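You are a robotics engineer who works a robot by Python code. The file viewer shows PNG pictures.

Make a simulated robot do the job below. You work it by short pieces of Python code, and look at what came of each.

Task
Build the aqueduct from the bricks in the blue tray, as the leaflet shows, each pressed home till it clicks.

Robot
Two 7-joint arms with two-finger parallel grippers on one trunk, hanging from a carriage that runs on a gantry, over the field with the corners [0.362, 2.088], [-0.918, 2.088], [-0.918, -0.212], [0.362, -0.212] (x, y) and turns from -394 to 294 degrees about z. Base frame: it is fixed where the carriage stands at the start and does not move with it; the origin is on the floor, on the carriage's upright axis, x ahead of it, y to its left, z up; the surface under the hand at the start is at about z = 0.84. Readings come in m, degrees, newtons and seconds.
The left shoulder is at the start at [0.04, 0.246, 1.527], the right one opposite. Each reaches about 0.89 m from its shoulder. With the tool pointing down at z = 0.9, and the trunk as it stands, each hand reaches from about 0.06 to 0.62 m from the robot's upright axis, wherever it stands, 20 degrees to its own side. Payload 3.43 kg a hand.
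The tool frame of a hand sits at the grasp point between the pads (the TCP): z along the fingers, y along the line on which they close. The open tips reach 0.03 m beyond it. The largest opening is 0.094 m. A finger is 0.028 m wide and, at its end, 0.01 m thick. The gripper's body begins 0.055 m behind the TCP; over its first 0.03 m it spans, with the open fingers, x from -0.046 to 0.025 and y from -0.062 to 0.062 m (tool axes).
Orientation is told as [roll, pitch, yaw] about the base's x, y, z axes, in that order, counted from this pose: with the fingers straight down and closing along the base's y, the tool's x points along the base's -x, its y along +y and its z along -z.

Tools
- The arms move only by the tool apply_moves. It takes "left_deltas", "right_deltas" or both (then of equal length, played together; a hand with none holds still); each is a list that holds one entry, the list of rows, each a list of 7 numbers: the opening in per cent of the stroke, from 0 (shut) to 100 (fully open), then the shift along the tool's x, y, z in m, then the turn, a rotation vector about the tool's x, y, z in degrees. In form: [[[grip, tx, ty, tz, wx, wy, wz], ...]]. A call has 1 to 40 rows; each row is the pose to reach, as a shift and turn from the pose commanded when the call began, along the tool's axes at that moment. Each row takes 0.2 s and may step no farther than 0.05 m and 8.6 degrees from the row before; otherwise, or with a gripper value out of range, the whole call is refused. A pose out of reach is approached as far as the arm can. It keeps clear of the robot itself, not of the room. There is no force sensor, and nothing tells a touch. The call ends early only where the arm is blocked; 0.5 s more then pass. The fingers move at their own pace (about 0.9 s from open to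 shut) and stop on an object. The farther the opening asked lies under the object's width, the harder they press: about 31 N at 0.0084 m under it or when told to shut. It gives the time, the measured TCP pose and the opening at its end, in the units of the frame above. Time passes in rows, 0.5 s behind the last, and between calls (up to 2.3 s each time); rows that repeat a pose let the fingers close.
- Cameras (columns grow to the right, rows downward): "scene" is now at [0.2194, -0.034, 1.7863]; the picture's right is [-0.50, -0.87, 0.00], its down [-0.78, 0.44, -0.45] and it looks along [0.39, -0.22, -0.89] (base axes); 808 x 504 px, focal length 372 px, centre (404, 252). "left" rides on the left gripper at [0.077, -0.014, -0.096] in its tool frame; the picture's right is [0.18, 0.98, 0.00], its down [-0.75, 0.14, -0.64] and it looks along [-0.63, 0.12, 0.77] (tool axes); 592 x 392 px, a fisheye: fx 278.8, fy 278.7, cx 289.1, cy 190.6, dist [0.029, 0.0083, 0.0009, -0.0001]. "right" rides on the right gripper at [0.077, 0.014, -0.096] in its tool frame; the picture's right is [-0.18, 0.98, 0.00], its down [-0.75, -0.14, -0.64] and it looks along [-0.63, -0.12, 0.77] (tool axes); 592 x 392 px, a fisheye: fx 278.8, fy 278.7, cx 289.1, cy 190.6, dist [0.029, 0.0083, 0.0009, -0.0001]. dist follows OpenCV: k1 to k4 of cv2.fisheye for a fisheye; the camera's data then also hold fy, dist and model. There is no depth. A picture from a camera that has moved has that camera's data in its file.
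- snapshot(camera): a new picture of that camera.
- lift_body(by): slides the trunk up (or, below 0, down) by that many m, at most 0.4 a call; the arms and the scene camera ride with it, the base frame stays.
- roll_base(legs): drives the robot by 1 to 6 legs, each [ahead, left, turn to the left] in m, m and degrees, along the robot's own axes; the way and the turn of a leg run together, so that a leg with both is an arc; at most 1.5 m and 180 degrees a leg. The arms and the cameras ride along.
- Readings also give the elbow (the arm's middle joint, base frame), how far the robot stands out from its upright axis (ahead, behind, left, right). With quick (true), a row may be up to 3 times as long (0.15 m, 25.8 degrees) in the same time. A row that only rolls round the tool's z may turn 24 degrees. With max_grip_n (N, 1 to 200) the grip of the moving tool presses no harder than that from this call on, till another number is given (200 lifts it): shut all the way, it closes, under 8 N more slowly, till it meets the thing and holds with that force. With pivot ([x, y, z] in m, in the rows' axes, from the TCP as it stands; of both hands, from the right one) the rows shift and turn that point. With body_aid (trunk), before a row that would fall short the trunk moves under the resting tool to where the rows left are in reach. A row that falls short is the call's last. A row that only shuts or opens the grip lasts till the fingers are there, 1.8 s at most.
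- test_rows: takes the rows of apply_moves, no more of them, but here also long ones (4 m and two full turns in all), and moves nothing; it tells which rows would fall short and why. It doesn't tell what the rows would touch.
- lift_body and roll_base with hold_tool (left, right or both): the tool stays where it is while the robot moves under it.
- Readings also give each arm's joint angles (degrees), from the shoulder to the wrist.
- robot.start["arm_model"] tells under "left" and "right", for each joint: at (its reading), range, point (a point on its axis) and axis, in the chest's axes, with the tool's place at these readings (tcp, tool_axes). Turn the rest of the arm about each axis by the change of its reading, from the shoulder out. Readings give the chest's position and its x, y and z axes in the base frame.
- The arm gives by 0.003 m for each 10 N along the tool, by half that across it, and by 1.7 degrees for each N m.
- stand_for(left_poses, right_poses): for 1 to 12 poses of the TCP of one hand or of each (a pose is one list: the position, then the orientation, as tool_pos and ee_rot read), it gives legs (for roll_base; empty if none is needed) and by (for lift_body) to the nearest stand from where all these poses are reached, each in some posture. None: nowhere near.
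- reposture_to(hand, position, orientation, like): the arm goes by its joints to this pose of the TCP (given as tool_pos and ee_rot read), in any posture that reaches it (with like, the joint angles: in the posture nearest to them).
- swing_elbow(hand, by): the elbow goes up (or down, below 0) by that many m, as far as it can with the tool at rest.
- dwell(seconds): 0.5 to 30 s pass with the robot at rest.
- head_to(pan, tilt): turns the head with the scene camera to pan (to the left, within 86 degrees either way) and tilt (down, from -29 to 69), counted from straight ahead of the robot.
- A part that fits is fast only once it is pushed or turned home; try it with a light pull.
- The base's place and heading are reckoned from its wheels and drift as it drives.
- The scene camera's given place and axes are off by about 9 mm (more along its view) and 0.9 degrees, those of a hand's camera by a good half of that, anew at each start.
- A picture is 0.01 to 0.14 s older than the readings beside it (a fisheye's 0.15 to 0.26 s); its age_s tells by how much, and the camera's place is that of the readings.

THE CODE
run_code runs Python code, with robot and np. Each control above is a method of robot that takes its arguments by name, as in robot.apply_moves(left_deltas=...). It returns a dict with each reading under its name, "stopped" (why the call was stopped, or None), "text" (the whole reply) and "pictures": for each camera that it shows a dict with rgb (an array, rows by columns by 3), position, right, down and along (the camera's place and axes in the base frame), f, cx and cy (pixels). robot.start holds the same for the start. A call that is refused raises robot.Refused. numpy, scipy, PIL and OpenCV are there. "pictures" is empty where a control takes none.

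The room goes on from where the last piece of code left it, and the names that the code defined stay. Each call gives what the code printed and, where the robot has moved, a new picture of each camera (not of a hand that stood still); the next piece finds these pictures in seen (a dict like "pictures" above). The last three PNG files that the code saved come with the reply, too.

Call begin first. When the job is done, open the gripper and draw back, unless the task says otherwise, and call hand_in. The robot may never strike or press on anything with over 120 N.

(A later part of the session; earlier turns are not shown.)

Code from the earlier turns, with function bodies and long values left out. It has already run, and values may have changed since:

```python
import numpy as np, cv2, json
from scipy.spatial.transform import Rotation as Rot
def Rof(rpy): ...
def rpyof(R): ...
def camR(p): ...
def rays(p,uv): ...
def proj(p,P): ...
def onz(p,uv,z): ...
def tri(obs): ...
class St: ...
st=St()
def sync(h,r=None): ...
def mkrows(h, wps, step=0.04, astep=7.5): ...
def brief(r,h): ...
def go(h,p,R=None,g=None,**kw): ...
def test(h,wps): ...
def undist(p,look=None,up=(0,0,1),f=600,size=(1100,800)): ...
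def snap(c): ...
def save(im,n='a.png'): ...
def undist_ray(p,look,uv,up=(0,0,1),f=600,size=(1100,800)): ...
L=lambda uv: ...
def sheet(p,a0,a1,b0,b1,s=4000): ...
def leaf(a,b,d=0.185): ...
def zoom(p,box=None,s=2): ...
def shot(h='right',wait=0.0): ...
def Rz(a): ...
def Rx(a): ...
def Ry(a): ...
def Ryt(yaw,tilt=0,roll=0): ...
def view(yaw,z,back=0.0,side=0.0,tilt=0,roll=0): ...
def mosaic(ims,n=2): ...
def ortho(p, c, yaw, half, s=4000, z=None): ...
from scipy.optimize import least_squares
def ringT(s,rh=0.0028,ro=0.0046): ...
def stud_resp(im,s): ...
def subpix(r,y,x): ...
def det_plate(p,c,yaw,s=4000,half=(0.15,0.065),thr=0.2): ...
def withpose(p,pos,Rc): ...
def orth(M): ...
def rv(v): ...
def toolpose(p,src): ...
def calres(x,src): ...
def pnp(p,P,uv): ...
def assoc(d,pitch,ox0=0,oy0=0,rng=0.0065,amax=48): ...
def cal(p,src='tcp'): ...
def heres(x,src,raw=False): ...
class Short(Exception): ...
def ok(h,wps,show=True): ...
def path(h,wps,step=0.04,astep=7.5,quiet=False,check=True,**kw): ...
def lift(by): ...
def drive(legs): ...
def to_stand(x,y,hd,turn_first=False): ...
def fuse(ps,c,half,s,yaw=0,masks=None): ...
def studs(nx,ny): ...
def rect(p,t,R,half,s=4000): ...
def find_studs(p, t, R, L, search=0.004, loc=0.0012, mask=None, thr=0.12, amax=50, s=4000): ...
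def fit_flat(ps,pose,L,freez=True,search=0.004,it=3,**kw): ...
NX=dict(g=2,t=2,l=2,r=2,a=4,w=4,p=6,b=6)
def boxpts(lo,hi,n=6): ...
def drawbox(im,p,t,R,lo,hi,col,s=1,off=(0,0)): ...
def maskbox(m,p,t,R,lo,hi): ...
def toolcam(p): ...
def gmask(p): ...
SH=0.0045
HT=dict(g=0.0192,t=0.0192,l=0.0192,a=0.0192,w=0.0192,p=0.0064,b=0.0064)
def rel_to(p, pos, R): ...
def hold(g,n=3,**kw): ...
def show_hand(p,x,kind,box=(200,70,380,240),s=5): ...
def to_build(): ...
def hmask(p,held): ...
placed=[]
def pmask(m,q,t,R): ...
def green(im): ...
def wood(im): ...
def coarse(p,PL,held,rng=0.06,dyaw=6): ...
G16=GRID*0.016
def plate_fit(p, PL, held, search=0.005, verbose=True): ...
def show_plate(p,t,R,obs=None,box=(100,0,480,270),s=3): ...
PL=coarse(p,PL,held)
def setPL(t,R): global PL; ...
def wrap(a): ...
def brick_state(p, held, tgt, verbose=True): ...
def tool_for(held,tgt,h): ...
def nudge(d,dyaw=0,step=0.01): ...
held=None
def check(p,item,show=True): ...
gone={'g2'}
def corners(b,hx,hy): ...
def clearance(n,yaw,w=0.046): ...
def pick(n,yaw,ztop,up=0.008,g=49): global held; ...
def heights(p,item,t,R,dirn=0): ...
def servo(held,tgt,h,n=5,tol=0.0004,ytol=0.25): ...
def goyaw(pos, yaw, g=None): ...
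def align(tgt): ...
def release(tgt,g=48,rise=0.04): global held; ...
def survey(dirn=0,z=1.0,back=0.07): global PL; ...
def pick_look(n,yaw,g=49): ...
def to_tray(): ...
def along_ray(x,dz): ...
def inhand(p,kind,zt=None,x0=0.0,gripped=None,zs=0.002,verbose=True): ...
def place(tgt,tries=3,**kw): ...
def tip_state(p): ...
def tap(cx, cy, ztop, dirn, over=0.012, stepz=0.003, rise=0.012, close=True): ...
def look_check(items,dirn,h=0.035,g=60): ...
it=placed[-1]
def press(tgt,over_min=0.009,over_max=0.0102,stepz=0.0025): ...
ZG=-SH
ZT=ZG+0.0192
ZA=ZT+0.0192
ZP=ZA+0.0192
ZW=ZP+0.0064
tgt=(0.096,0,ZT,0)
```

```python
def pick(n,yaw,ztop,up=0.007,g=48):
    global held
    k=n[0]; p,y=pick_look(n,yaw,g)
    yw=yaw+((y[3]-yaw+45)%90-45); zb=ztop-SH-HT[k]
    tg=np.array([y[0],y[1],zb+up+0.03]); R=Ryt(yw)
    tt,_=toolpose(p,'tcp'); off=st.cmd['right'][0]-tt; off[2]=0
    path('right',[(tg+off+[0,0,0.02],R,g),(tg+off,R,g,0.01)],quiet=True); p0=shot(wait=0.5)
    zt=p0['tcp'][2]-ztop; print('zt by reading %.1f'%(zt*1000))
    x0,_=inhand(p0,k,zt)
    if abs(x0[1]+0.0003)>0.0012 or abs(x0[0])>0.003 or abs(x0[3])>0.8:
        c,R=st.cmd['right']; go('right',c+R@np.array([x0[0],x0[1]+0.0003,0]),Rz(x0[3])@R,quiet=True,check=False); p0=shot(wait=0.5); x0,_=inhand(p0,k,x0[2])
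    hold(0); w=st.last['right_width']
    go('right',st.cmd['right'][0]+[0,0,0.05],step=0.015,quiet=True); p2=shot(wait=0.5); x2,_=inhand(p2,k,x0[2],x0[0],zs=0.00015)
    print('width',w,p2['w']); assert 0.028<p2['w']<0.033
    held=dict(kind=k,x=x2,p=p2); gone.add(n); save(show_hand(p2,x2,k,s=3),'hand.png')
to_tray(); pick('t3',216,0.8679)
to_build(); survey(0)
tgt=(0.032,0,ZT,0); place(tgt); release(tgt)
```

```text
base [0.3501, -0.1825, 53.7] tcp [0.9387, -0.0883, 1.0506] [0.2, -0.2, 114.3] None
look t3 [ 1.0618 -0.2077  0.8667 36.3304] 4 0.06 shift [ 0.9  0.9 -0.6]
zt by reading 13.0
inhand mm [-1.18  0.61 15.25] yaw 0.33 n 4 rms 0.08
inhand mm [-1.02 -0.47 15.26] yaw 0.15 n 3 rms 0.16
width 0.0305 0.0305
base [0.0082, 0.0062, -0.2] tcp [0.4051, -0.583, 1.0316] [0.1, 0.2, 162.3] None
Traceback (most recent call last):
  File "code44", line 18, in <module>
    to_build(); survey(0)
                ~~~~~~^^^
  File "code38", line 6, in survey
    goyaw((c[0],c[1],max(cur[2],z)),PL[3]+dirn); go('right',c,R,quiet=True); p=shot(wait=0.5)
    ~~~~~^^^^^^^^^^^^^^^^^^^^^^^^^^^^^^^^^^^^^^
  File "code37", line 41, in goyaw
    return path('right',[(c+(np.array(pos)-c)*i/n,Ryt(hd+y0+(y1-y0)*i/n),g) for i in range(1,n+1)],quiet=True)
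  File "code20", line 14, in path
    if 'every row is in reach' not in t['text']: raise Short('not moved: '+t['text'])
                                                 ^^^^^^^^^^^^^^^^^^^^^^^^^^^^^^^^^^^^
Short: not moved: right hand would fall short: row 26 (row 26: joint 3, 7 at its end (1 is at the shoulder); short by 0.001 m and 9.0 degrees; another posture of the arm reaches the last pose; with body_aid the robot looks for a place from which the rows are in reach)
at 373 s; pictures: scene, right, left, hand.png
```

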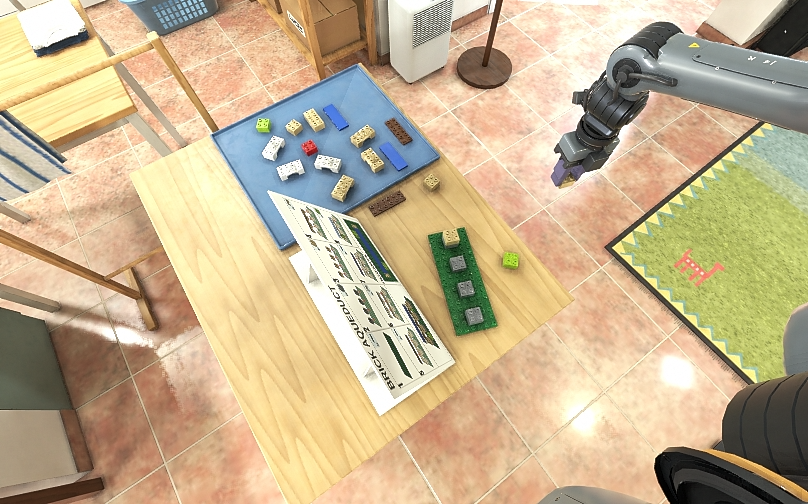

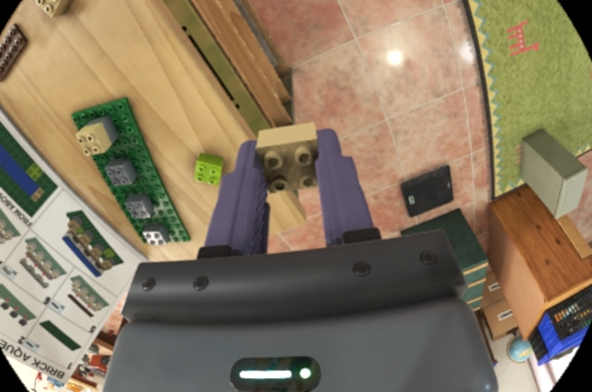

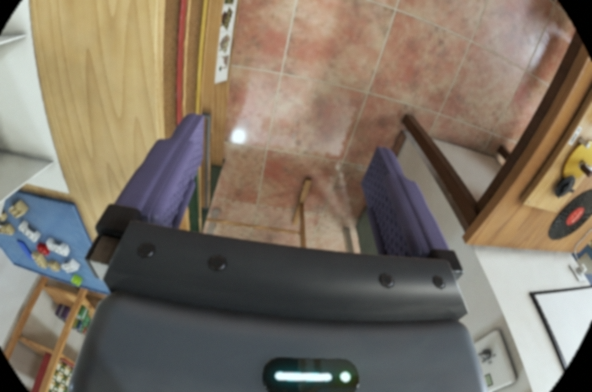

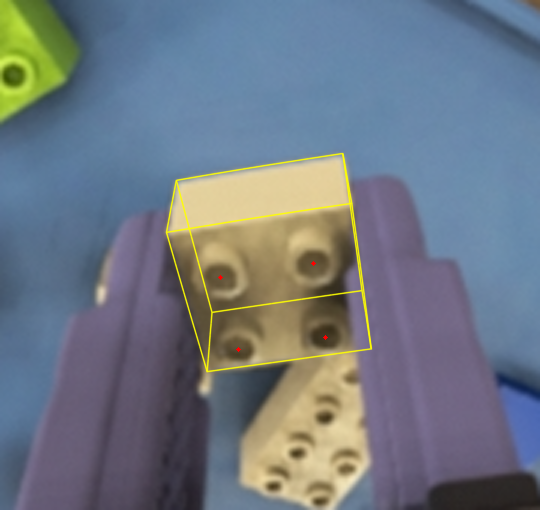

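```python
print(st.last['right_joint angles'],st.last['right_elbow'])
goyaw((0.42,-0.38,1.04),70); print(st.last['right_joint angles'],st.last['right_elbow'])
def repost(like):
    c,R=st.cmd['right']
    r=robot.reposture_to(hand='right',position=[float(a) for a in c],orientation=[float(a) for a in rpyof(R)],like=like); st.last=r
    print('repost',r['right_joint angles'],r['right_elbow'],r['right_tool_pos'],r['stopped']); sync('right')
r=robot.swing_elbow(hand='right',by=-0.05); st.last=r; print(r['text'])
```

```text
[83.4, 78.0, -106.2, 82.8, -67.2, 1.3, -67.1] [0.14, -0.5723, 1.4093]
[78.6, 66.5, -97.4, 105.6, -74.1, -9.1, 58.2] [0.2002, -0.5421, 1.3877]
time: 377.9
left_tool_pos: [0.3348, 0.4206, 1.1106]
left_ee_rot: [0.0, -0.2, -0.1]
left_width: 0.0942
left_joint angles: [88.5, 85.0, -98.8, 124.3, -81.5, -5.9, 129.1]
left_elbow: [0.1025, 0.584, 1.42]
right_tool_pos: [0.4205, -0.3821, 1.039]
right_ee_rot: [0.1, 0.3, 70.0]
right_width: 0.0305
right_joint angles: [56.7, 65.3, -69.4, 103.6, -83.4, -15.3, 54.9]
right_elbow: [0.1907, -0.5395, 1.3423]
trunk travel left (down, up): [-0.581, 0.2]
robot x, y, heading: [0.0079, 0.0064, -0.2]
stands out: [0.489, 0.094, 0.652, 0.618]
chest position: [0.0034, 0.003, 1.4287]
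chest axes: [[1.0, -0.0027, 0.0], [0.0027, 1.0, 0.0], [0.0, 0.0, 1.0]]
head pan, tilt: [-35.1, 66.0]
at 378 s; pictures: scene, right
```

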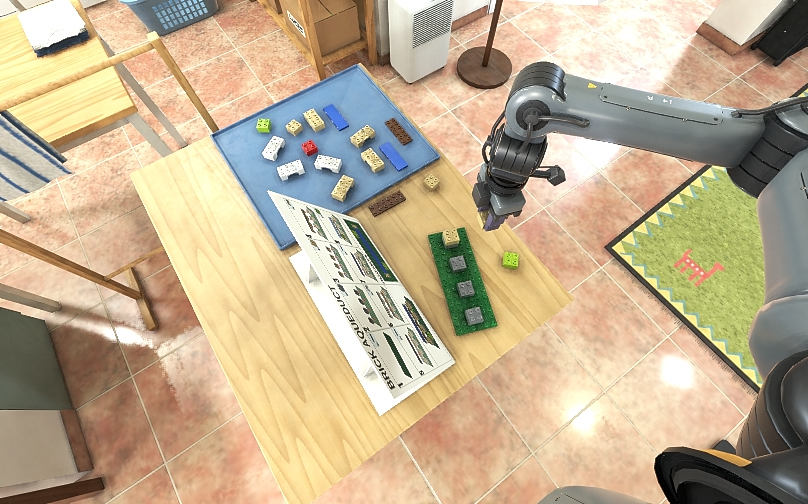

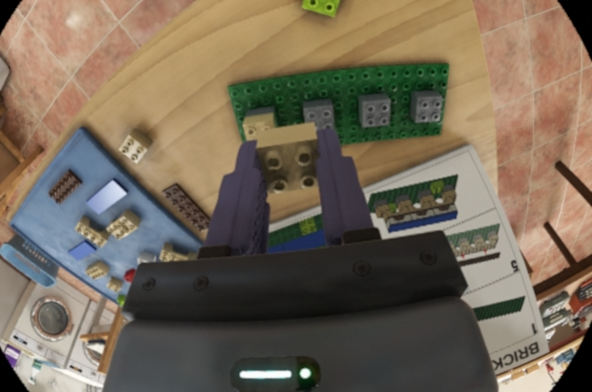

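```python
st.last=robot.swing_elbow(hand='right',by=0.03)
survey(180)
tgt=(0.032,0,ZT,0); place(tgt); release(tgt)
```

```text
plate [ 0.3838 -0.3127  0.8508] rpy [  0.25   0.04 -21.5 ] n 31 rms 0.15
plate shift mm [ 0.8 -0.2  1. ]
Traceback (most recent call last):
  File "code41", line 3, in place
    align(tgt)
    ~~~~~^^^^^
  File "code37", line 44, in align
    goyaw((pos[0],pos[1],max(pos[2],min(cur[2],pos[2]+0.05))),rpyof(R)[2]); go('right',pos,R,quiet=True,step=0.02)
    ~~~~~^^^^^^^^^^^^^^^^^^^^^^^^^^^^^^^^^^^^^^^^^^^^^^^^^^^^^^^^^^^^^^^^^
  File "code37", line 41, in goyaw
    return path('right',[(c+(np.array(pos)-c)*i/n,Ryt(hd+y0+(y1-y0)*i/n),g) for i in range(1,n+1)],quiet=True)
  File "code20", line 14, in path
    if 'every row is in reach' not in t['text']: raise Short('not moved: '+t['text'])
                                                 ^^^^^^^^^^^^^^^^^^^^^^^^^^^^^^^^^^^^
Short: not moved: right hand would fall short: row 26 (row 26: joint 3, 7 at its end (1 is at the shoulder); short by 0.002 m and 20.0 degrees; another posture of the arm reaches the last pose; with body_aid the robot looks for a place from which the rows are in reach)
at 383 s; pictures: scene, right, plate.png
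```

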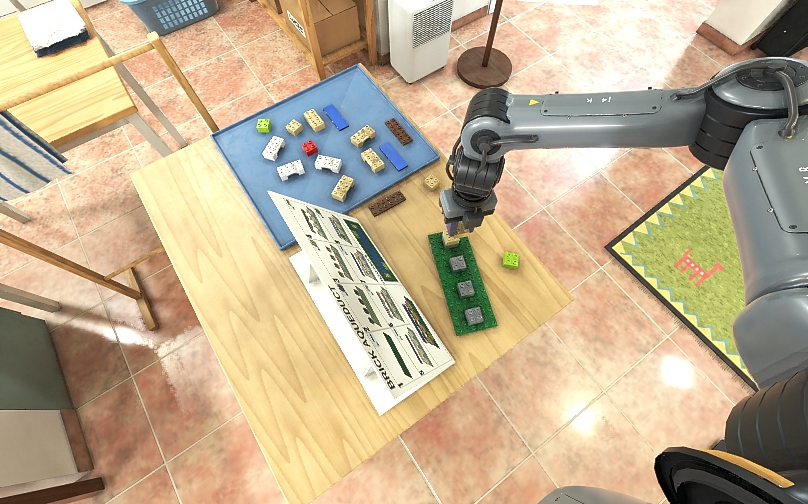

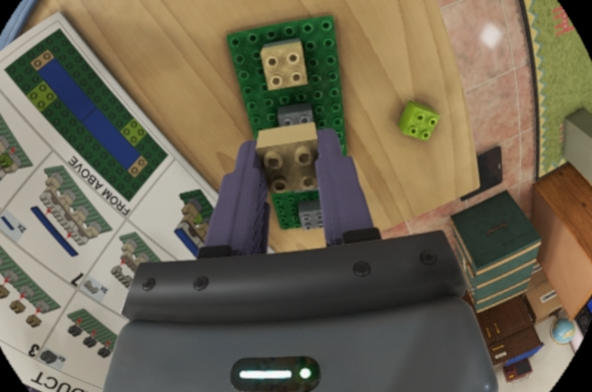

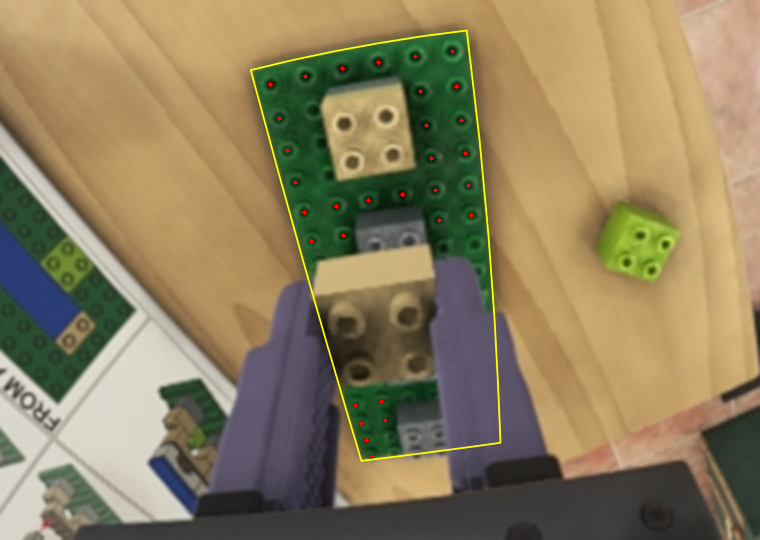

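```python
def goyaw(pos,yaw,g=None):
    c,R=st.cmd['right']; hd=st.last['robot x, y, heading'][2]; g=st.grip['right'] if g is None else g
    y0=(rpyof(R)[2]-hd+55)%360-55; y1=(yaw-hd+55)%360-55
    n=int(abs(y1-y0)//130)+1
    for i in range(1,n+1): r=path('right',[(c+(np.array(pos)-c)*i/n,Ryt(hd+y0+(y1-y0)*i/n),g)],quiet=True)
    return r
place(tgt); release(tgt)
```

```text
err mm [-1.07 -2.09 19.56] yaw -0.10 tilt [ 0.19 -0.24] n 18 cmd-tcp [ 1.8  0.6 -1.8] plate [  0.3839  -0.3118   0.8511 -21.4462]
err mm [-0.24  0.57 17.99] yaw -0.08 tilt [ 0.16 -0.32] n 18 cmd-tcp [ 2.3  0.7 -0.7] plate [  0.3827  -0.3125   0.8503 -21.47  ]
err mm [0.33 1.06 6.  ] yaw -0.07 tilt [ 0.19 -0.32] n 19 cmd-tcp [0.5 1.9 0.6] plate [  0.3838  -0.3143   0.8495 -21.4797]
err mm [0.43 1.08 6.04] yaw -0.10 tilt [ 0.12 -0.28] n 19 cmd-tcp [0.1 1.5 0.7] plate [  0.3839  -0.3143   0.8495 -21.4421]
err mm [-0.88  0.25  6.02] yaw -0.08 tilt [ 0.17 -0.34] n 20 cmd-tcp [ 0.6 -0.8 -0.4] plate [  0.3845  -0.3122   0.8507 -21.4684]
err mm [0.25 0.09 5.92] yaw -0.04 tilt [ 0.2  -0.31] n 18 cmd-tcp [ 1.1 -0.2  1.1] plate [  0.3833  -0.3125   0.8495 -21.5052]
  over 0.2 err [-0.15 -0.05  3.8 ] yaw -0.08 dz [3.4 3.7 3.6 3.7]
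  over 2.2 err [-0.13 -0.01  3.27] yaw -0.03 dz [3.  3.2 3.1 3.2]
  over 4.2 err [-0.14 -0.07  2.78] yaw 0.01 dz [nan 2.8 2.6 2.7]
  over 3.9 err [-0.12 -0.08  0.02] yaw 0.05 dz [ nan -0.1 -0.2 -0. ]
  over 6.4 err [-0.13 -0.11 -0.04] yaw 0.02 dz [-0.2  0.2 -0.1 -0. ]
  over 8.9 err [-0.13 -0.09 -0.04] yaw 0.01 dz [ nan  0.1 -0.2  0. ]
  over 10.4 err [-0.11 -0.11 -0.08] yaw 0.02 dz [-0.2  0.2 -0.1 -0. ]
check ('t', 0.032, 0, 0.014699999999999998) dz mm [ 0.1 -0.1  0.2  0.2] mean 0.09 res px 0.2
at 406 s; pictures: scene, right
```

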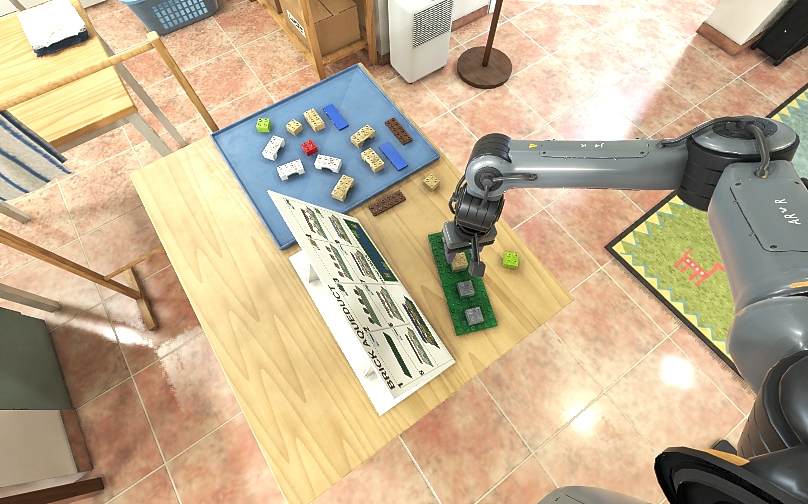

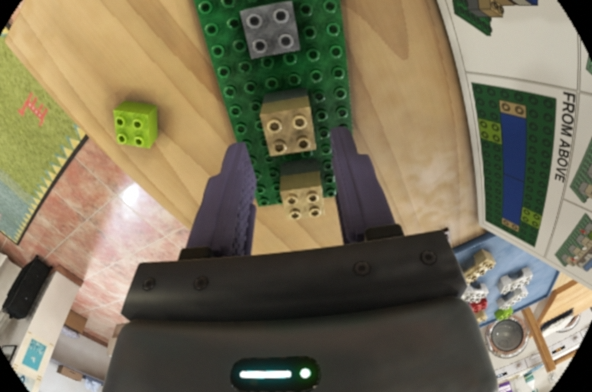

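```python
print(clearance('t2',107.4))
to_tray(); pick('t2',107.4,0.8679)
to_build(); survey(180)
tgt=(-0.032,0,ZT,180); place(tgt); release(tgt)
```

```text
(np.float64(19.3), 'a4')
base [0.3422, -0.1843, 52.2] tcp [0.9317, -0.1148, 1.0493] [0.0, 0.1, 112.2] None
look t2 [ 1.0038 -0.2032  0.8666 17.4023] 4 0.05 shift [ 1.6  0.4 -1.7]
zt by reading 13.4
inhand mm [ 0.07 -1.61 14.19] yaw -0.41 n 4 rms 0.04
inhand mm [-0.45  0.11 14.8 ] yaw 0.01 n 4 rms 0.11
inhand mm [ 0.17 -0.26 14.85] yaw 0.02 n 4 rms 0.28
width 0.0305 0.0305
base [0.0049, 0.0033, -0.3] tcp [0.393, -0.5304, 1.029] [-0.1, 0.0, 54.5] None
plate [ 0.3844 -0.3127  0.8508] rpy [  0.01  -0.03 -21.33] n 26 rms 0.14
plate shift mm [ 1.9  0.5 -0.5]
err mm [ 1.99 -0.18 18.8 ] yaw 0.30 tilt [-0.08 -0.14] n 19 cmd-tcp [-0.4  0.7 -0.2] plate [  0.3833  -0.3125   0.8504 -21.4824]
err mm [-0.5  -0.06 18.75] yaw -0.11 tilt [ 0.27 -0.19] n 17 cmd-tcp [ 0.7  0.2 -1. ] plate [  0.3827  -0.3126   0.8508 -21.5711]
err mm [-0.77 -0.16  5.22] yaw -0.04 tilt [ 0.35 -0.26] n 17 cmd-tcp [ 0.5 -0.6  0.2] plate [  0.3835  -0.3118   0.8509 -21.538 ]
err mm [-0.14 -0.33  6.01] yaw -0.07 tilt [ 0.41 -0.28] n 18 cmd-tcp [ 0.4 -0.6  1.1] plate [  0.3835  -0.3114   0.8498 -21.5055]
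  over 0.7 err [0.55 0.07 4.34] yaw -0.08 dz [nan]
  over 0.7 err [0.55 0.07 4.33] yaw -0.07 dz [nan]
  over 0.7 err [0.56 0.05 4.35] yaw 0.00 dz [nan]
  over 0.6 err [0.56 0.06 4.22] yaw -0.03 dz [nan]
  over 0.6 err [0.56 0.05 4.2 ] yaw -0.03 dz [nan]
  over 0.6 err [0.56 0.05 4.23] yaw -0.03 dz [nan]
  over 0.6 err [0.58 0.08 4.23] yaw -0.03 dz [nan]
  over 0.6 err [0.55 0.05 4.21] yaw -0.03 dz [nan]
  over 0.6 err [0.56 0.04 4.25] yaw -0.02 dz [nan]
  over 0.6 err [0.56 0.05 4.23] yaw -0.03 dz [nan]
NOT ENGAGED
err mm [0.64 0.07 4.38] yaw -0.02 tilt [0.3  0.03] n 18 cmd-tcp [0.4 0.7 0.9] plate [  0.3789  -0.3119   0.8514 -21.6547]
err mm [1.14 0.11 7.89] yaw -0.04 tilt [ 0.34 -0.28] n 19 cmd-tcp [-0.8  1.3  0.2] plate [  0.3795  -0.3123   0.8503 -21.6447]
err mm [0.19 0.33 6.78] yaw -0.04 tilt [ 0.32 -0.26] n 18 cmd-tcp [ 0.1 -0.1  0.8] plate [  0.3789  -0.3113   0.8494 -21.5384]
err mm [0.21 0.26 5.73] yaw -0.04 tilt [ 0.3  -0.22] n 18 cmd-tcp [1.2 0.5 1.1] plate [  0.3776  -0.3119   0.8498 -21.5361]
err mm [0.16 0.24 5.79] yaw -0.04 tilt [ 0.31 -0.25] n 18 cmd-tcp [1.1 0.5 1.3] plate [  0.3776  -0.312    0.8498 -21.5412]
  over 0.6 err [0.56 0.05 4.23] yaw -0.04 dz [nan]
  over 0.6 err [0.56 0.05 4.24] yaw -0.04 dz [nan]
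  over 0.6 err [0.56 0.07 4.21] yaw -0.05 dz [nan]
  over 0.6 err [0.56 0.06 4.23] yaw -0.03 dz [nan]
  over 0.6 err [0.56 0.06 4.24] yaw -0.03 dz [nan]
  over 0.6 err [0.55 0.06 4.23] yaw -0.03 dz [nan]
  over 0.6 err [0.55 0.06 4.22] yaw -0.03 dz [nan]
  over 0.6 err [0.56 0.06 4.24] yaw -0.04 dz [nan]
  over 0.6 err [0.56 0.06 4.24] yaw -0.05 dz [nan]
  over 0.6 err [0.56 0.08 4.19] yaw -0.05 dz [nan]
NOT ENGAGED
err mm [0.61 0.07 4.33] yaw -0.09 tilt [ 0.27 -0.05] n 18 cmd-tcp [0.4 0.5 1.8] plate [  0.3745  -0.3108   0.8506 -21.5842]
err mm [0.9  0.02 7.5 ] yaw -0.01 tilt [ 0.36 -0.27] n 18 cmd-tcp [0.4 0.  1.1] plate [  0.374   -0.3101   0.8499 -21.672 ]
err mm [1.06 1.07 6.4 ] yaw 0.01 tilt [ 0.36 -0.26] n 18 cmd-tcp [-0.4  0.3  1.7] plate [  0.3739  -0.3111   0.8493 -21.591 ]
err mm [-0.14  0.16  6.41] yaw -0.05 tilt [ 0.33 -0.24] n 18 cmd-tcp [-0.6 -0.1  0.9] plate [  0.3748  -0.3106   0.85   -21.6291]
  over 0.7 err [0.56 0.08 4.32] yaw 0.02 dz [nan]
  over 0.7 err [0.55 0.06 4.31] yaw 0.01 dz [nan]
  over 0.6 err [0.54 0.07 4.22] yaw -0.06 dz [nan]
  over 0.6 err [0.52 0.06 4.2 ] yaw -0.05 dz [nan]
  over 0.6 err [0.52 0.07 4.19] yaw -0.05 dz [nan]
  over 0.7 err [0.56 0.06 4.28] yaw -0.04 dz [nan]
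  over 0.7 err [0.55 0.06 4.26] yaw -0.04 dz [nan]
  over 0.7 err [0.58 0.09 4.29] yaw -0.04 dz [nan]
  over 0.7 err [0.57 0.1  4.25] yaw -0.02 dz [nan]
  over 0.7 err [0.57 0.06 4.26] yaw -0.04 dz [nan]
NOT ENGAGED
err mm [1.26 0.14 7.28] yaw -0.08 tilt [ 0.33 -0.27] n 19 cmd-tcp [ 0.4 -0.2 -0.1] plate [  0.3692  -0.3091   0.8501 -21.599 ]
err mm [0.27 0.42 6.13] yaw -0.08 tilt [ 0.29 -0.19] n 18 cmd-tcp [ 0.3  0.3 -0.1] plate [  0.3691  -0.3098   0.8507 -21.499 ]
err mm [0.39 0.34 6.28] yaw -0.06 tilt [ 0.28 -0.22] n 18 cmd-tcp [-0.   0.2 -0.1] plate [  0.3691  -0.3099   0.8506 -21.6195]
err mm [0.35 0.37 6.25] yaw -0.08 tilt [ 0.29 -0.22] n 18 cmd-tcp [-0.3  0.1 -0.1] plate [  0.3691  -0.3099   0.8506 -21.6023]
err mm [0.37 0.43 6.25] yaw -0.08 tilt [ 0.28 -0.16] n 18 cmd-tcp [-0.5 -0.1 -0.2] plate [  0.369   -0.3098   0.8506 -21.5944]
err mm [0.38 0.43 6.26] yaw -0.09 tilt [ 0.28 -0.17] n 18 cmd-tcp [-0.8 -0.1 -0.2] plate [  0.369   -0.3099   0.8506 -21.5853]
err mm [-0.98 -0.27  6.14] yaw -0.05 tilt [ 0.37 -0.22] n 17 cmd-tcp [ 0.3 -0.7  0.3] plate [  0.3693  -0.3093   0.8502 -21.6254]
Traceback (most recent call last):
  File "code48", line 5, in <module>
    tgt=(-0.032,0,ZT,180); place(tgt); release(tgt)
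                           ~~~~~^^^^^
  File "code41", line 10, in place
    raise Short('not engaged')
Short: not engaged
at 480 s; pictures: scene, right, hand.png, plate.png
```

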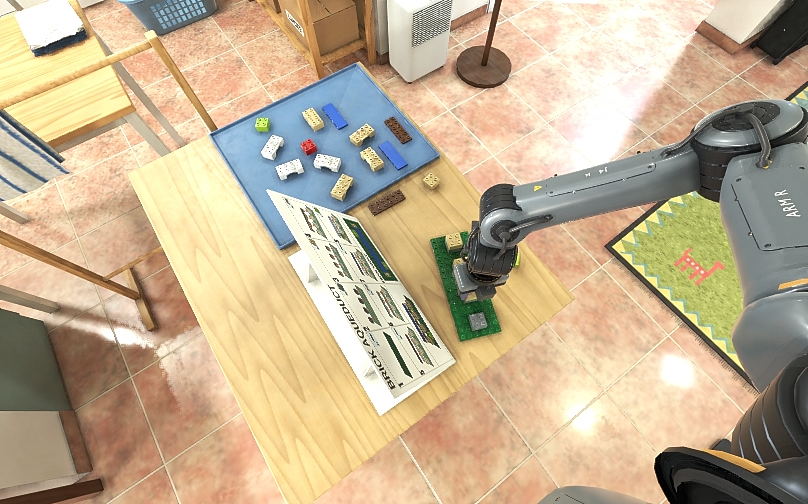

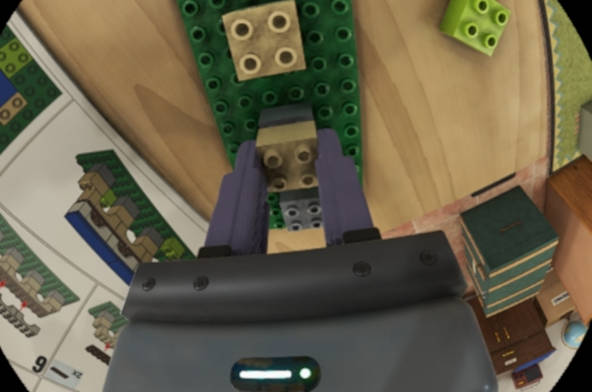

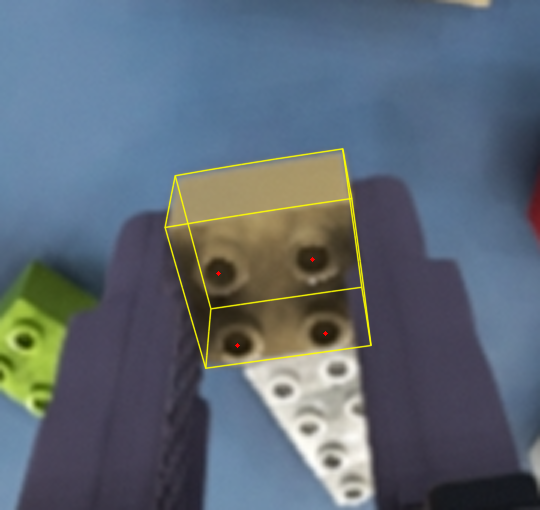

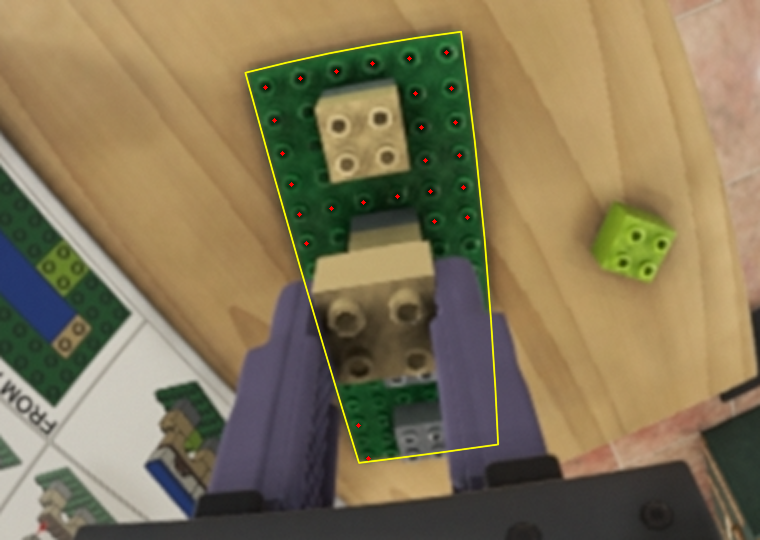

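```python
def press(tgt,over_min=0.009,over_max=0.0102,stepz=0.0025,trial=0.0058):
    p=shot(); e,ey=brick_state(p,held,tgt,False); z0=e[2]; done=0; item=(held['kind'],)+tuple(tgt[:3])
    def step(d,lat=(0,0),dy=0):
        nonlocal done
        nudge((lat[0],lat[1],-d),dy,step=0.003); done+=d; p=shot(wait=0.5); e,ey=brick_state(p,held,tgt,False)
        over=done-(z0-e[2])
        hz=heights(p,item,*st.fit[:2]) if held['kind']!='b' and e[2]<0.0040 else np.array([np.nan])
        print('  over %.1f'%(over*1000),'err',(e*1000).round(2),'yaw %.2f'%ey,'dz',hz.round(1) if len(hz)<=4 else (np.nanmean(hz[:4]).round(1),np.nanmean(hz[-4:]).round(1)))
        return p,e,ey,over
    p,e,ey,over=step(z0-0.0034)
    for k in range(2):
        if np.hypot(*e[:2])>0.0005 and e[2]>0.0039:
            e0=e; p,e,ey,over=step(0,-1.0*e[:2])
    zc=e[2]; hist=[zc]
    for k in range(14):
        p,e,ey,over=step(min(stepz,over_max-over+0.0002)); hist.append(e[2])
        if over>=trial and e[2]>0.0036 and zc-e[2]<0.0007:
            print('NOT ENGAGED'); st.contact=e[2] if np.hypot(*e[:2])<0.0004 else SH; nudge((0,0,done)); return False
        if over>=over_min and abs(hist[-1]-hist[-2])<0.00012 and e[2]<0.0012: break
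        if over>=over_max-0.0002: print('force limit'); break
        if e[2]<-0.001: print('slipping'); break
    st.over=over; st.pp=p; return True
held['x']=along_ray(held['x'],0.0007); print(held['x'])
servo(held,tgt,0.006,n=6,tol=0.0004)
if press(tgt):
    nudge((0,0,st.over),step=0.004); st.over=0.0005
    c=st.cmd['right'][0]; go('right',c+[0.042,0.0,0.0003],step=0.005); PL[0]+=0.042
    p=shot(wait=0.5); brick_state(p,held,tgt)
    nudge((0,0,-0.008),step=0.003); st.over=0.008; p=shot(wait=0.5); brick_state(p,held,tgt)
    release(tgt)
```

```text
[-0.0003 -0.0004  0.0156  0.021 ]
err mm [-1.37 -0.23  5.46] yaw -0.05 tilt [ 0.39 -0.26] n 17 cmd-tcp [ 0.2 -0.7  0.2] plate [  0.3693  -0.3092   0.8503 -21.6317]
err mm [-0.35 -0.47  5.35] yaw -0.05 tilt [ 0.38 -0.33] n 18 cmd-tcp [ 1.1 -0.6  1.6] plate [  0.3687  -0.3091   0.8494 -21.6279]
err mm [ 0.7  -0.7   6.52] yaw -0.09 tilt [ 0.28 -0.29] n 19 cmd-tcp [ 1.3  0.8 -0.8] plate [  0.3679  -0.3097   0.8509 -21.5936]
err mm [-0.4  -0.45  6.44] yaw -0.07 tilt [ 0.28 -0.26] n 18 cmd-tcp [-0.3  0.2  0.2] plate [  0.3702  -0.3092   0.8496 -21.5055]
err mm [0.01 0.53 5.71] yaw -0.03 tilt [ 0.36 -0.16] n 18 cmd-tcp [ 0.5  0.3 -0. ] plate [  0.3688  -0.31     0.8503 -21.5515]
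err mm [-0.19 -0.35  5.74] yaw -0.06 tilt [ 0.34 -0.21] n 18 cmd-tcp [1.  0.3 0. ] plate [  0.3687  -0.3095   0.8504 -21.5191]
  over 0.4 err [0.06 0.12 3.79] yaw -0.12 dz [3.5 3.8 3.3 nan]
  over 2.5 err [0.07 0.16 3.35] yaw -0.13 dz [3.  3.3 2.8 nan]
  over 4.4 err [0.06 0.14 2.77] yaw -0.14 dz [2.4 2.7 2.1 nan]
  over 4.3 err [0.08 0.1  0.16] yaw -0.06 dz [-0.2  0.  -0.5  nan]
  over 6.8 err [0.1  0.09 0.16] yaw -0.06 dz [-0.3  0.  -0.5  nan]
  over 9.2 err [0.09 0.1  0.11] yaw -0.05 dz [-0.3 -0.  -0.5  nan]
t 494.0 right [0.3805, -0.2975, 0.9029] [0.1, -0.1, 158.4] w 0.0305 stopped None
err mm [0.07 0.08 0.11] yaw -0.04 tilt [ 0.29 -0.4 ] n 19 cmd-tcp [ 1.3 -0.5  1.8] plate [  0.41    -0.3089   0.849  -21.5425]
err mm [0.08 0.12 0.05] yaw -0.03 tilt [ 0.34 -0.43] n 19 cmd-tcp [ 1.2 -0.5 -6.2] plate [  0.4101  -0.309    0.8491 -21.5542]
check ('t', -0.032, 0, 0.014699999999999998) dz mm [-0.1 -0.2 -0.5 -0.2] mean -0.27 res px 0.51
at 499 s; pictures: scene, right
```

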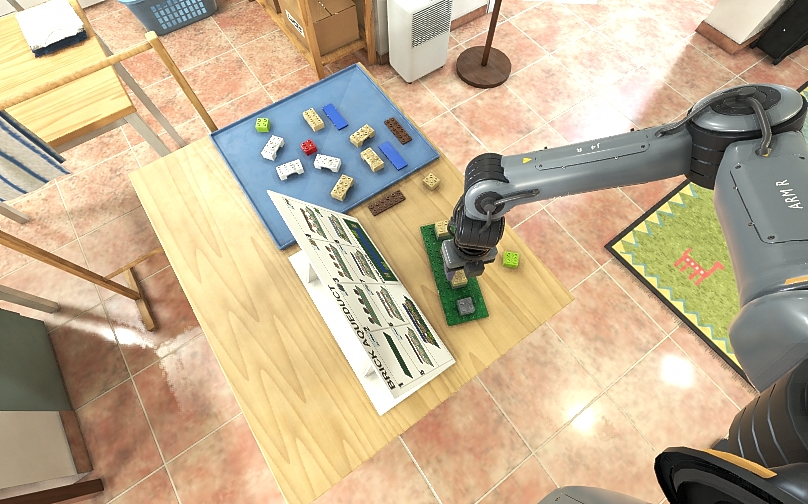

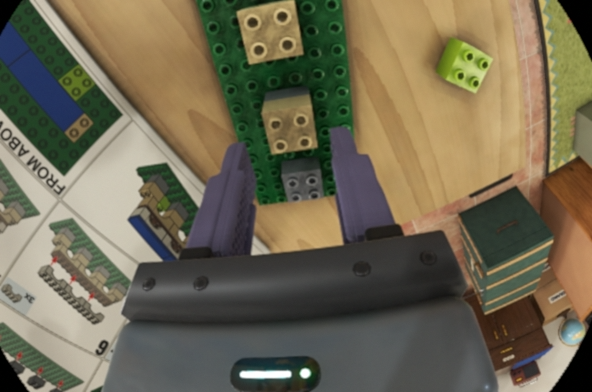

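```python
def topz(it): return it[3]+HT[it[0]]+(0 if it[0]=='b' else SH)
def levels():
    out={0.0:[G16]}
    for it in placed:
        if it[0]=='b': continue
        out.setdefault(round(topz(it),4),[]).append(studs(NX[it[0]],2)+[it[1],it[2],0])
    res=[]
    for z,Ls in out.items():
        L=np.vstack(Ls); keep=np.ones(len(L),bool)
        for it in placed:
            if topz(it)>z+0.001: keep&=~((abs(L[:,0]-it[1])<NX[it[0]]*0.008)&(abs(L[:,1]-it[2])<0.016)&(it[3]<z+0.001))
        if keep.any(): res.append((z,L[keep]))
    return res
def lmask(m,q,t,R,z):
    m=m.copy()
    for it in placed:
        if topz(it)<z+0.001: continue
        k,cx,cy,zb=it; nx=NX[k]; maskbox(m,q,t,R,(cx-nx*0.008-0.0005,cy-0.0165,max(zb,z)),(cx+nx*0.008+0.0005,cy+0.0165,zb+HT[k]+(0 if k=='b' else 0.003)))
    return m
def plate_fit(p,PL,held,search=0.005,verbose=True,use_top=True):
    q=cal(p); t=PL[:3].copy(); R=Rz(PL[3]); m0=hmask(p,held); lv_=levels()
    for k in range(3):
        Ps=[];uvs=[]
        for z,L in lv_:
            if z>0 and (k==0 or not use_top): continue
            i,uv,sc=find_studs(q,t+R@[0,0,z],R,L,search=search if k==0 else 0.0008,loc=0.0022 if k==0 else 0.0012,mask=lmask(m0,q,t,R,z),amax=48 if z==0 else 42,thr=0.15)
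            if len(i): Ps.append(L[i]+[0,0,z]); uvs.append(uv)
        assert Ps and sum(map(len,Ps))>=7,('few studs',sum(map(len,Ps)))
        P=np.vstack(Ps); uv=np.vstack(uvs); t0,Rr=t.copy(),R.copy()
        def f(y):
            Rn=rv(y[3:])@Rr
            return np.r_[(proj(q,t0+y[:3]+P@Rn.T)-uv).ravel()/0.15,Rn[:2,2]/np.radians(0.15)]
        s=least_squares(f,np.zeros(6),loss='soft_l1',f_scale=1.5,x_scale=[1e-3]*3+[5e-3]*3)
        t=t0+s.x[:3]; R=rv(s.x[3:])@Rr
    e=np.sqrt(np.mean(s.fun[:-2]**2))*0.15
    if verbose: print('plate',t,'rpy',Rot.from_matrix(R).as_euler('xyz',degrees=True).round(2),'n',len(P),'top',(P[:,2]>0).sum(),'rms %.2f'%e)
    return t,R,(P,uv)
def check(p,item,use_top=False):
    t,R,ob=plate_fit(p,PL,None,verbose=False,use_top=use_top); setPL(t,R); dz=heights(p,item,t,R)
    print('check',item[:3],'dz mm',dz.round(1),'mean %.2f'%np.nanmean(dz)); return dz
p=shot(); plate_fit(p,PL,None); plate_fit(p,PL,None,use_top=False)
c=st.cmd['right'][0]; go('right',(c[0],c[1],1.02),quiet=True); goyaw((0.47,-0.40,1.02),101.6)
to_stand(0.15,-0.03,0)
pick('t1',101.6,0.8650)
```

```text
plate [ 0.412  -0.3098  0.8491] rpy [ -0.02  -0.06 -21.4 ] n 35 top 12 rms 0.16
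plate [ 0.412  -0.3098  0.8493] rpy [  0.13  -0.08 -21.36] n 24 top 0 rms 0.14
base [0.1501, -0.0287, -0.1] tcp [0.6153, -0.432, 1.0179] [0.1, -0.1, 101.7] None
look t1 [ 0.6366 -0.4122  0.8636 11.3074] 4 0.08 shift [-1.7 -0.4 -1.3]
zt by reading 12.8
inhand mm [-0.49  0.79 14.46] yaw 0.01 n 4 rms 0.18
inhand mm [-0.28 -0.27 14.44] yaw 0.14 n 3 rms 0.13
width 0.0305 0.0305
at 511 s; pictures: scene, right, left, hand.png
```

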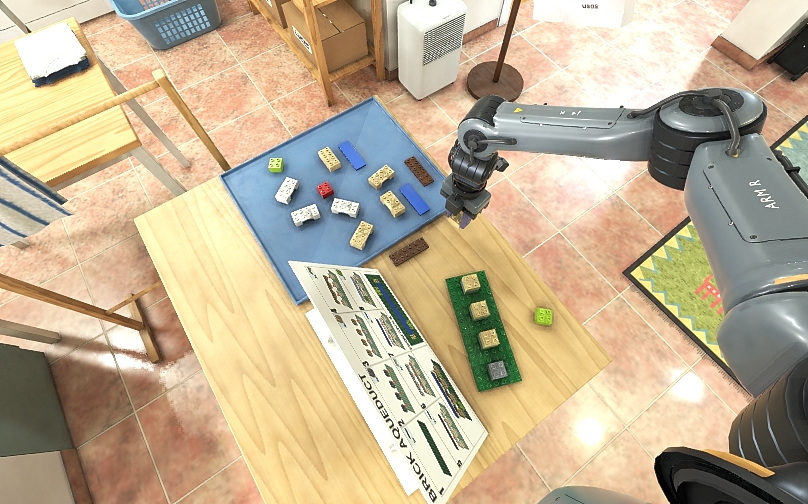

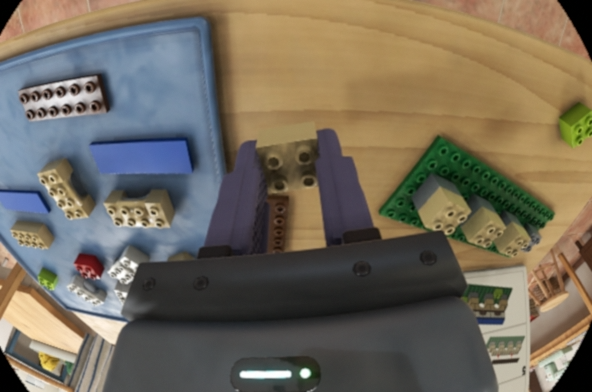

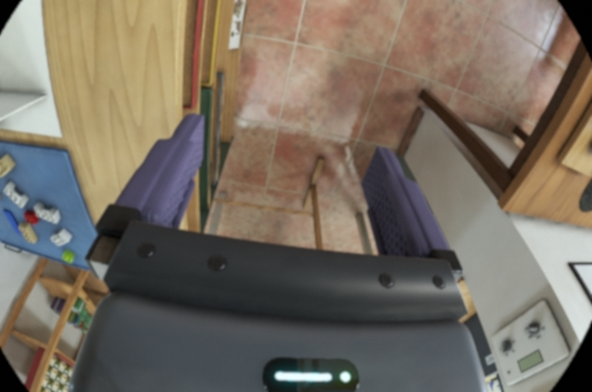

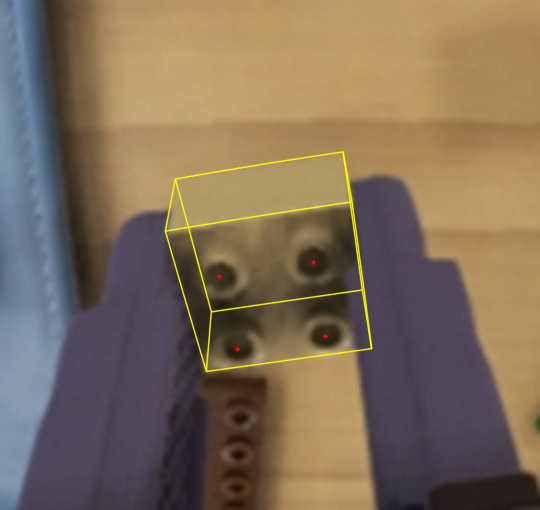

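```python
to_build(); survey(180)
tgt=(-0.096,0,ZT,180); place(tgt); release(tgt)
```

```text
base [-0.0028, -0.0012, -0.5] tcp [0.4849, -0.3851, 1.0286] [-0.1, -0.3, 101.3] None
plate [ 0.4118 -0.3101  0.8495] rpy [  0.06  -0.   -21.59] n 30 top 4 rms 0.14
plate shift mm [-0.2 -0.3  0.3]
err mm [ 2.14  0.57 16.92] yaw -0.39 tilt [ 0.09 -0.04] n 25 cmd-tcp [-1.7 -0.3  0.5] plate [  0.4115  -0.3092   0.8502 -21.3763]
err mm [ 0.15  1.01 18.19] yaw 0.15 tilt [ 0.15 -0.09] n 23 cmd-tcp [-1.1 -0.3  0.2] plate [  0.4108  -0.3101   0.8498 -21.4143]
err mm [0.11 0.33 6.25] yaw 0.15 tilt [ 0.12 -0.11] n 22 cmd-tcp [-2.2 -0.9 -0.2] plate [  0.4118  -0.3093   0.8505 -21.4172]
  over 0.6 err [ 0.33 -0.08  3.99] yaw 0.19 dz [3.4 3.6 3.2 nan]
  over 2.5 err [ 0.35 -0.07  3.42] yaw 0.21 dz [2.8 2.9 2.5 nan]
  over 2.5 err [ 0.34 -0.08  0.95] yaw 0.24 dz [0.3 0.5 0.  nan]
  over 4.6 err [ 0.34 -0.09  0.49] yaw 0.28 dz [-0.1 -0.1 -0.6  nan]
  over 7.1 err [ 0.33 -0.08  0.47] yaw 0.29 dz [-0.2 -0.1 -0.6  nan]
  over 9.5 err [ 0.33 -0.06  0.44] yaw 0.29 dz [-0.2 -0.1 -0.6  nan]
check ('t', -0.096, 0) dz mm [-0.2 -0.1 -0.5 -0.2] mean -0.24
at 531 s; pictures: scene, right, left, plate.png
```

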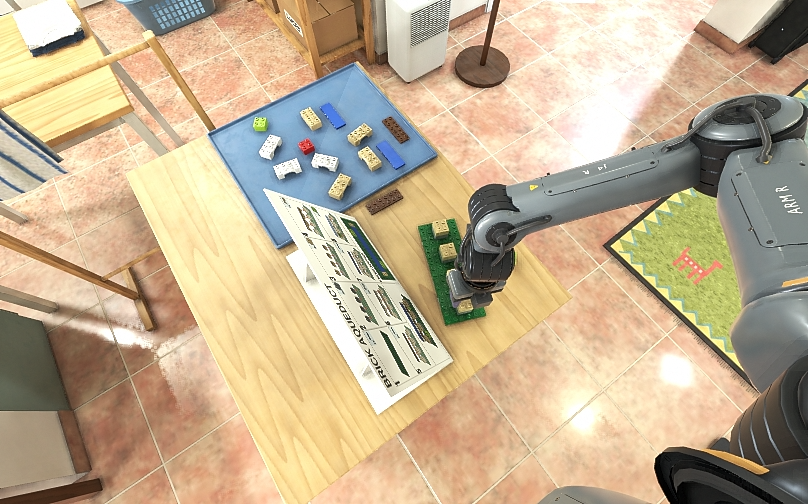

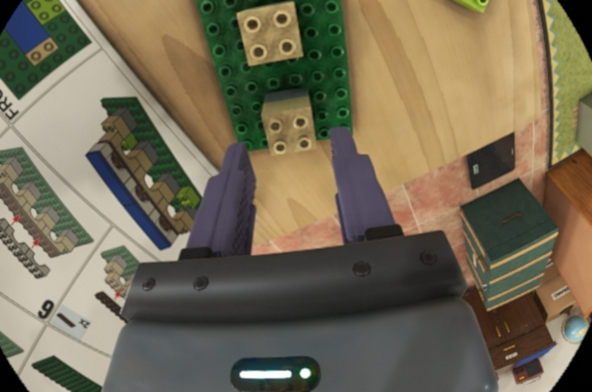

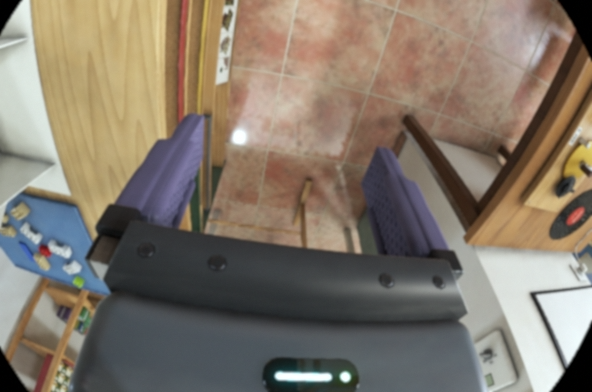

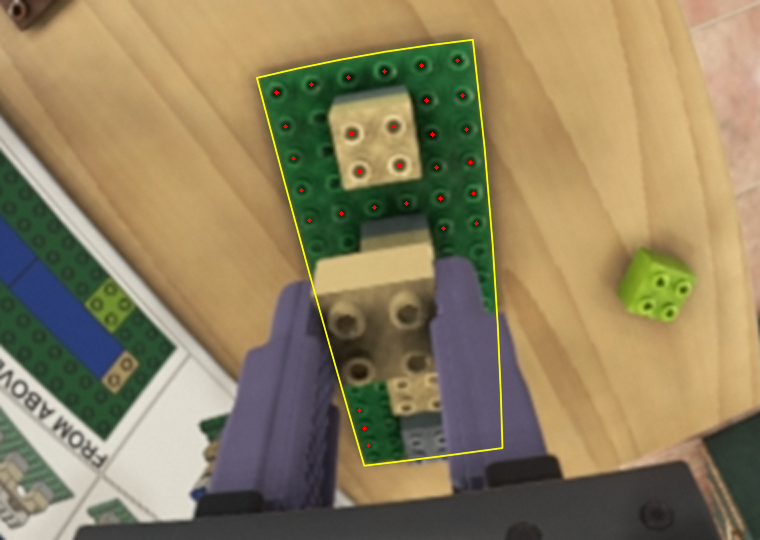

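```python
def align(tgt,away=None):
    # away: unit vector (plate frame) pointing away from a neighbour at the same level
    a=np.zeros(3) if away is None else np.array([away[0],away[1],0.]); h1=0.018 if away is None else max(0.018,HT[held['kind']]+SH+0.006)
    sh=lambda d:(tgt[0]+a[0]*d,tgt[1]+a[1]*d,tgt[2],tgt[3])
    pos,R=tool_for(held,sh(0.003),h1); cur=st.cmd['right'][0]
    goyaw((pos[0],pos[1],max(pos[2],min(cur[2],pos[2]+0.05))),rpyof(R)[2]); go('right',pos,R,quiet=True,step=0.02)
    p,e=servo(held,sh(0.003),h1,n=2)
    nudge((-0.5*e[0],-0.5*e[1],-(h1-0.0065)-e[2]))
    p,e=servo(held,sh(0.0002),0.0063,n=8)
    assert np.hypot(*e[:2])<0.0009
    return p,e
def place(tgt,away=None,tries=3,**kw):
    align(tgt,away)
    for k in range(tries):
        if press(tgt,**kw): return True
        dz=st.contact-SH
        if 0.0002<abs(dz)<0.002: held['x']=along_ray(held['x'],dz); print('in-hand now',held['x'])
        servo(held,tgt,0.0062,n=7,tol=0.0003)
    raise Short('not engaged')
to_tray(); pick('a3',99.9,0.8679,up=0.004)
```

```text
base [0.347, -0.1758, 52.9] tcp [0.9369, -0.0896, 1.0508] [-0.1, 0.0, 113.0] None
look a3 [ 0.8663 -0.3445  0.8676 99.8791] 8 0.08 shift [-0.5  0.5 -0.5]
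zt by reading 10.6
inhand mm [ 0.45 -0.34 11.67] yaw -0.25 n 8 rms 0.16
inhand mm [ 0.41 -0.31 11.69] yaw 0.02 n 6 rms 0.15
width 0.031 0.031
at 548 s; pictures: scene, right, left, hand.png
```

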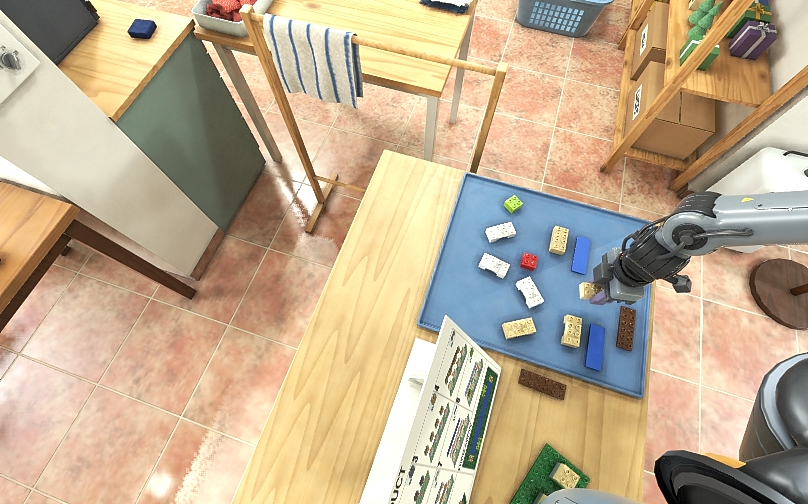

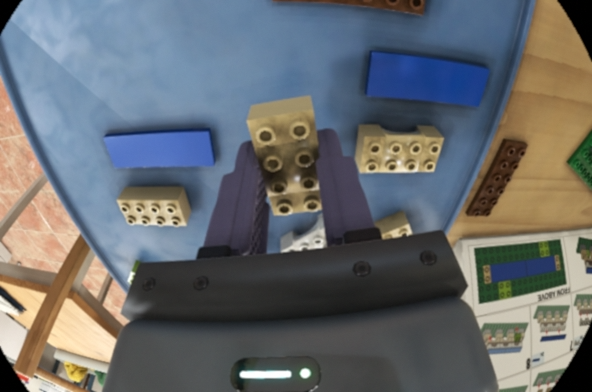

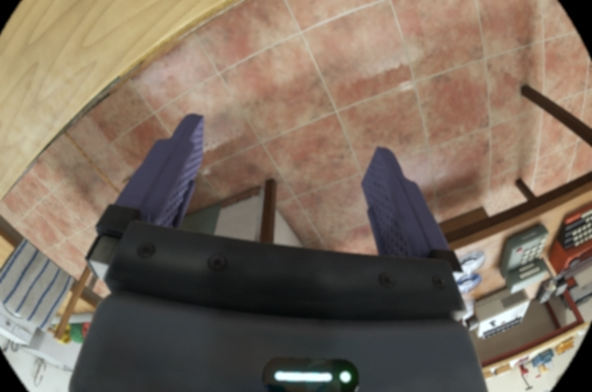

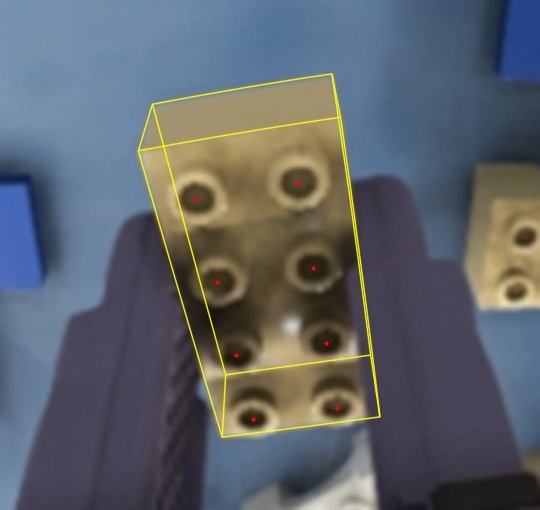

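```python
to_build(); survey(180,z=1.02,back=0.085)
tgt=(0.064,0,ZA,0); place(tgt); release(tgt)
```

```text
base [-0.0039, -0.0053, 1.0] tcp [0.1861, -0.5163, 1.0286] [0.2, 0.1, 48.4] None
plate [ 0.4103 -0.3084  0.8501] rpy [ -0.08   0.08 -21.72] n 21 top 4 rms 0.11
plate shift mm [ 0.7  0.2 -0.1]
err mm [-0.92  0.92 19.4 ] yaw 0.11 tilt [-0.19  0.01] n 25 cmd-tcp [ 1.6 -0.6 -0.6] plate [  0.4093  -0.309    0.8493 -21.5841]
err mm [-0.05 -0.38 18.5 ] yaw 0.11 tilt [-0.22  0.  ] n 24 cmd-tcp [ 0.2 -0.4 -0.3] plate [  0.4105  -0.3083   0.8487 -21.6826]
err mm [ 0.32 -0.06  6.46] yaw 0.11 tilt [-0.18  0.14] n 22 cmd-tcp [-0.4 -0.3 -1.6] plate [  0.4109  -0.3085   0.8499 -21.6827]
  over 0.5 err [ 0.09 -0.04  3.9 ] yaw 0.13 dz (np.float64(4.1), np.float64(4.0))
  over 2.2 err [0.04 0.02 3.05] yaw 0.11 dz (np.float64(3.1), np.float64(3.1))
  over 4.2 err [0.04 0.04 2.58] yaw 0.14 dz (np.float64(2.7), np.float64(2.6))
  over 4.3 err [0.01 0.04 0.17] yaw 0.10 dz (np.float64(0.1), np.float64(0.2))
  over 6.7 err [0.06 0.08 0.11] yaw 0.14 dz (np.float64(0.1), np.float64(0.1))
  over 9.2 err [0.07 0.09 0.09] yaw 0.15 dz (np.float64(0.1), np.float64(0.1))
check ('a', 0.064, 0) dz mm [0.7 0.6 0.7 0.5 0.4 0.3 0.3 0.2] mean 0.47
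at 578 s; pictures: scene, right, left, plate.png
```

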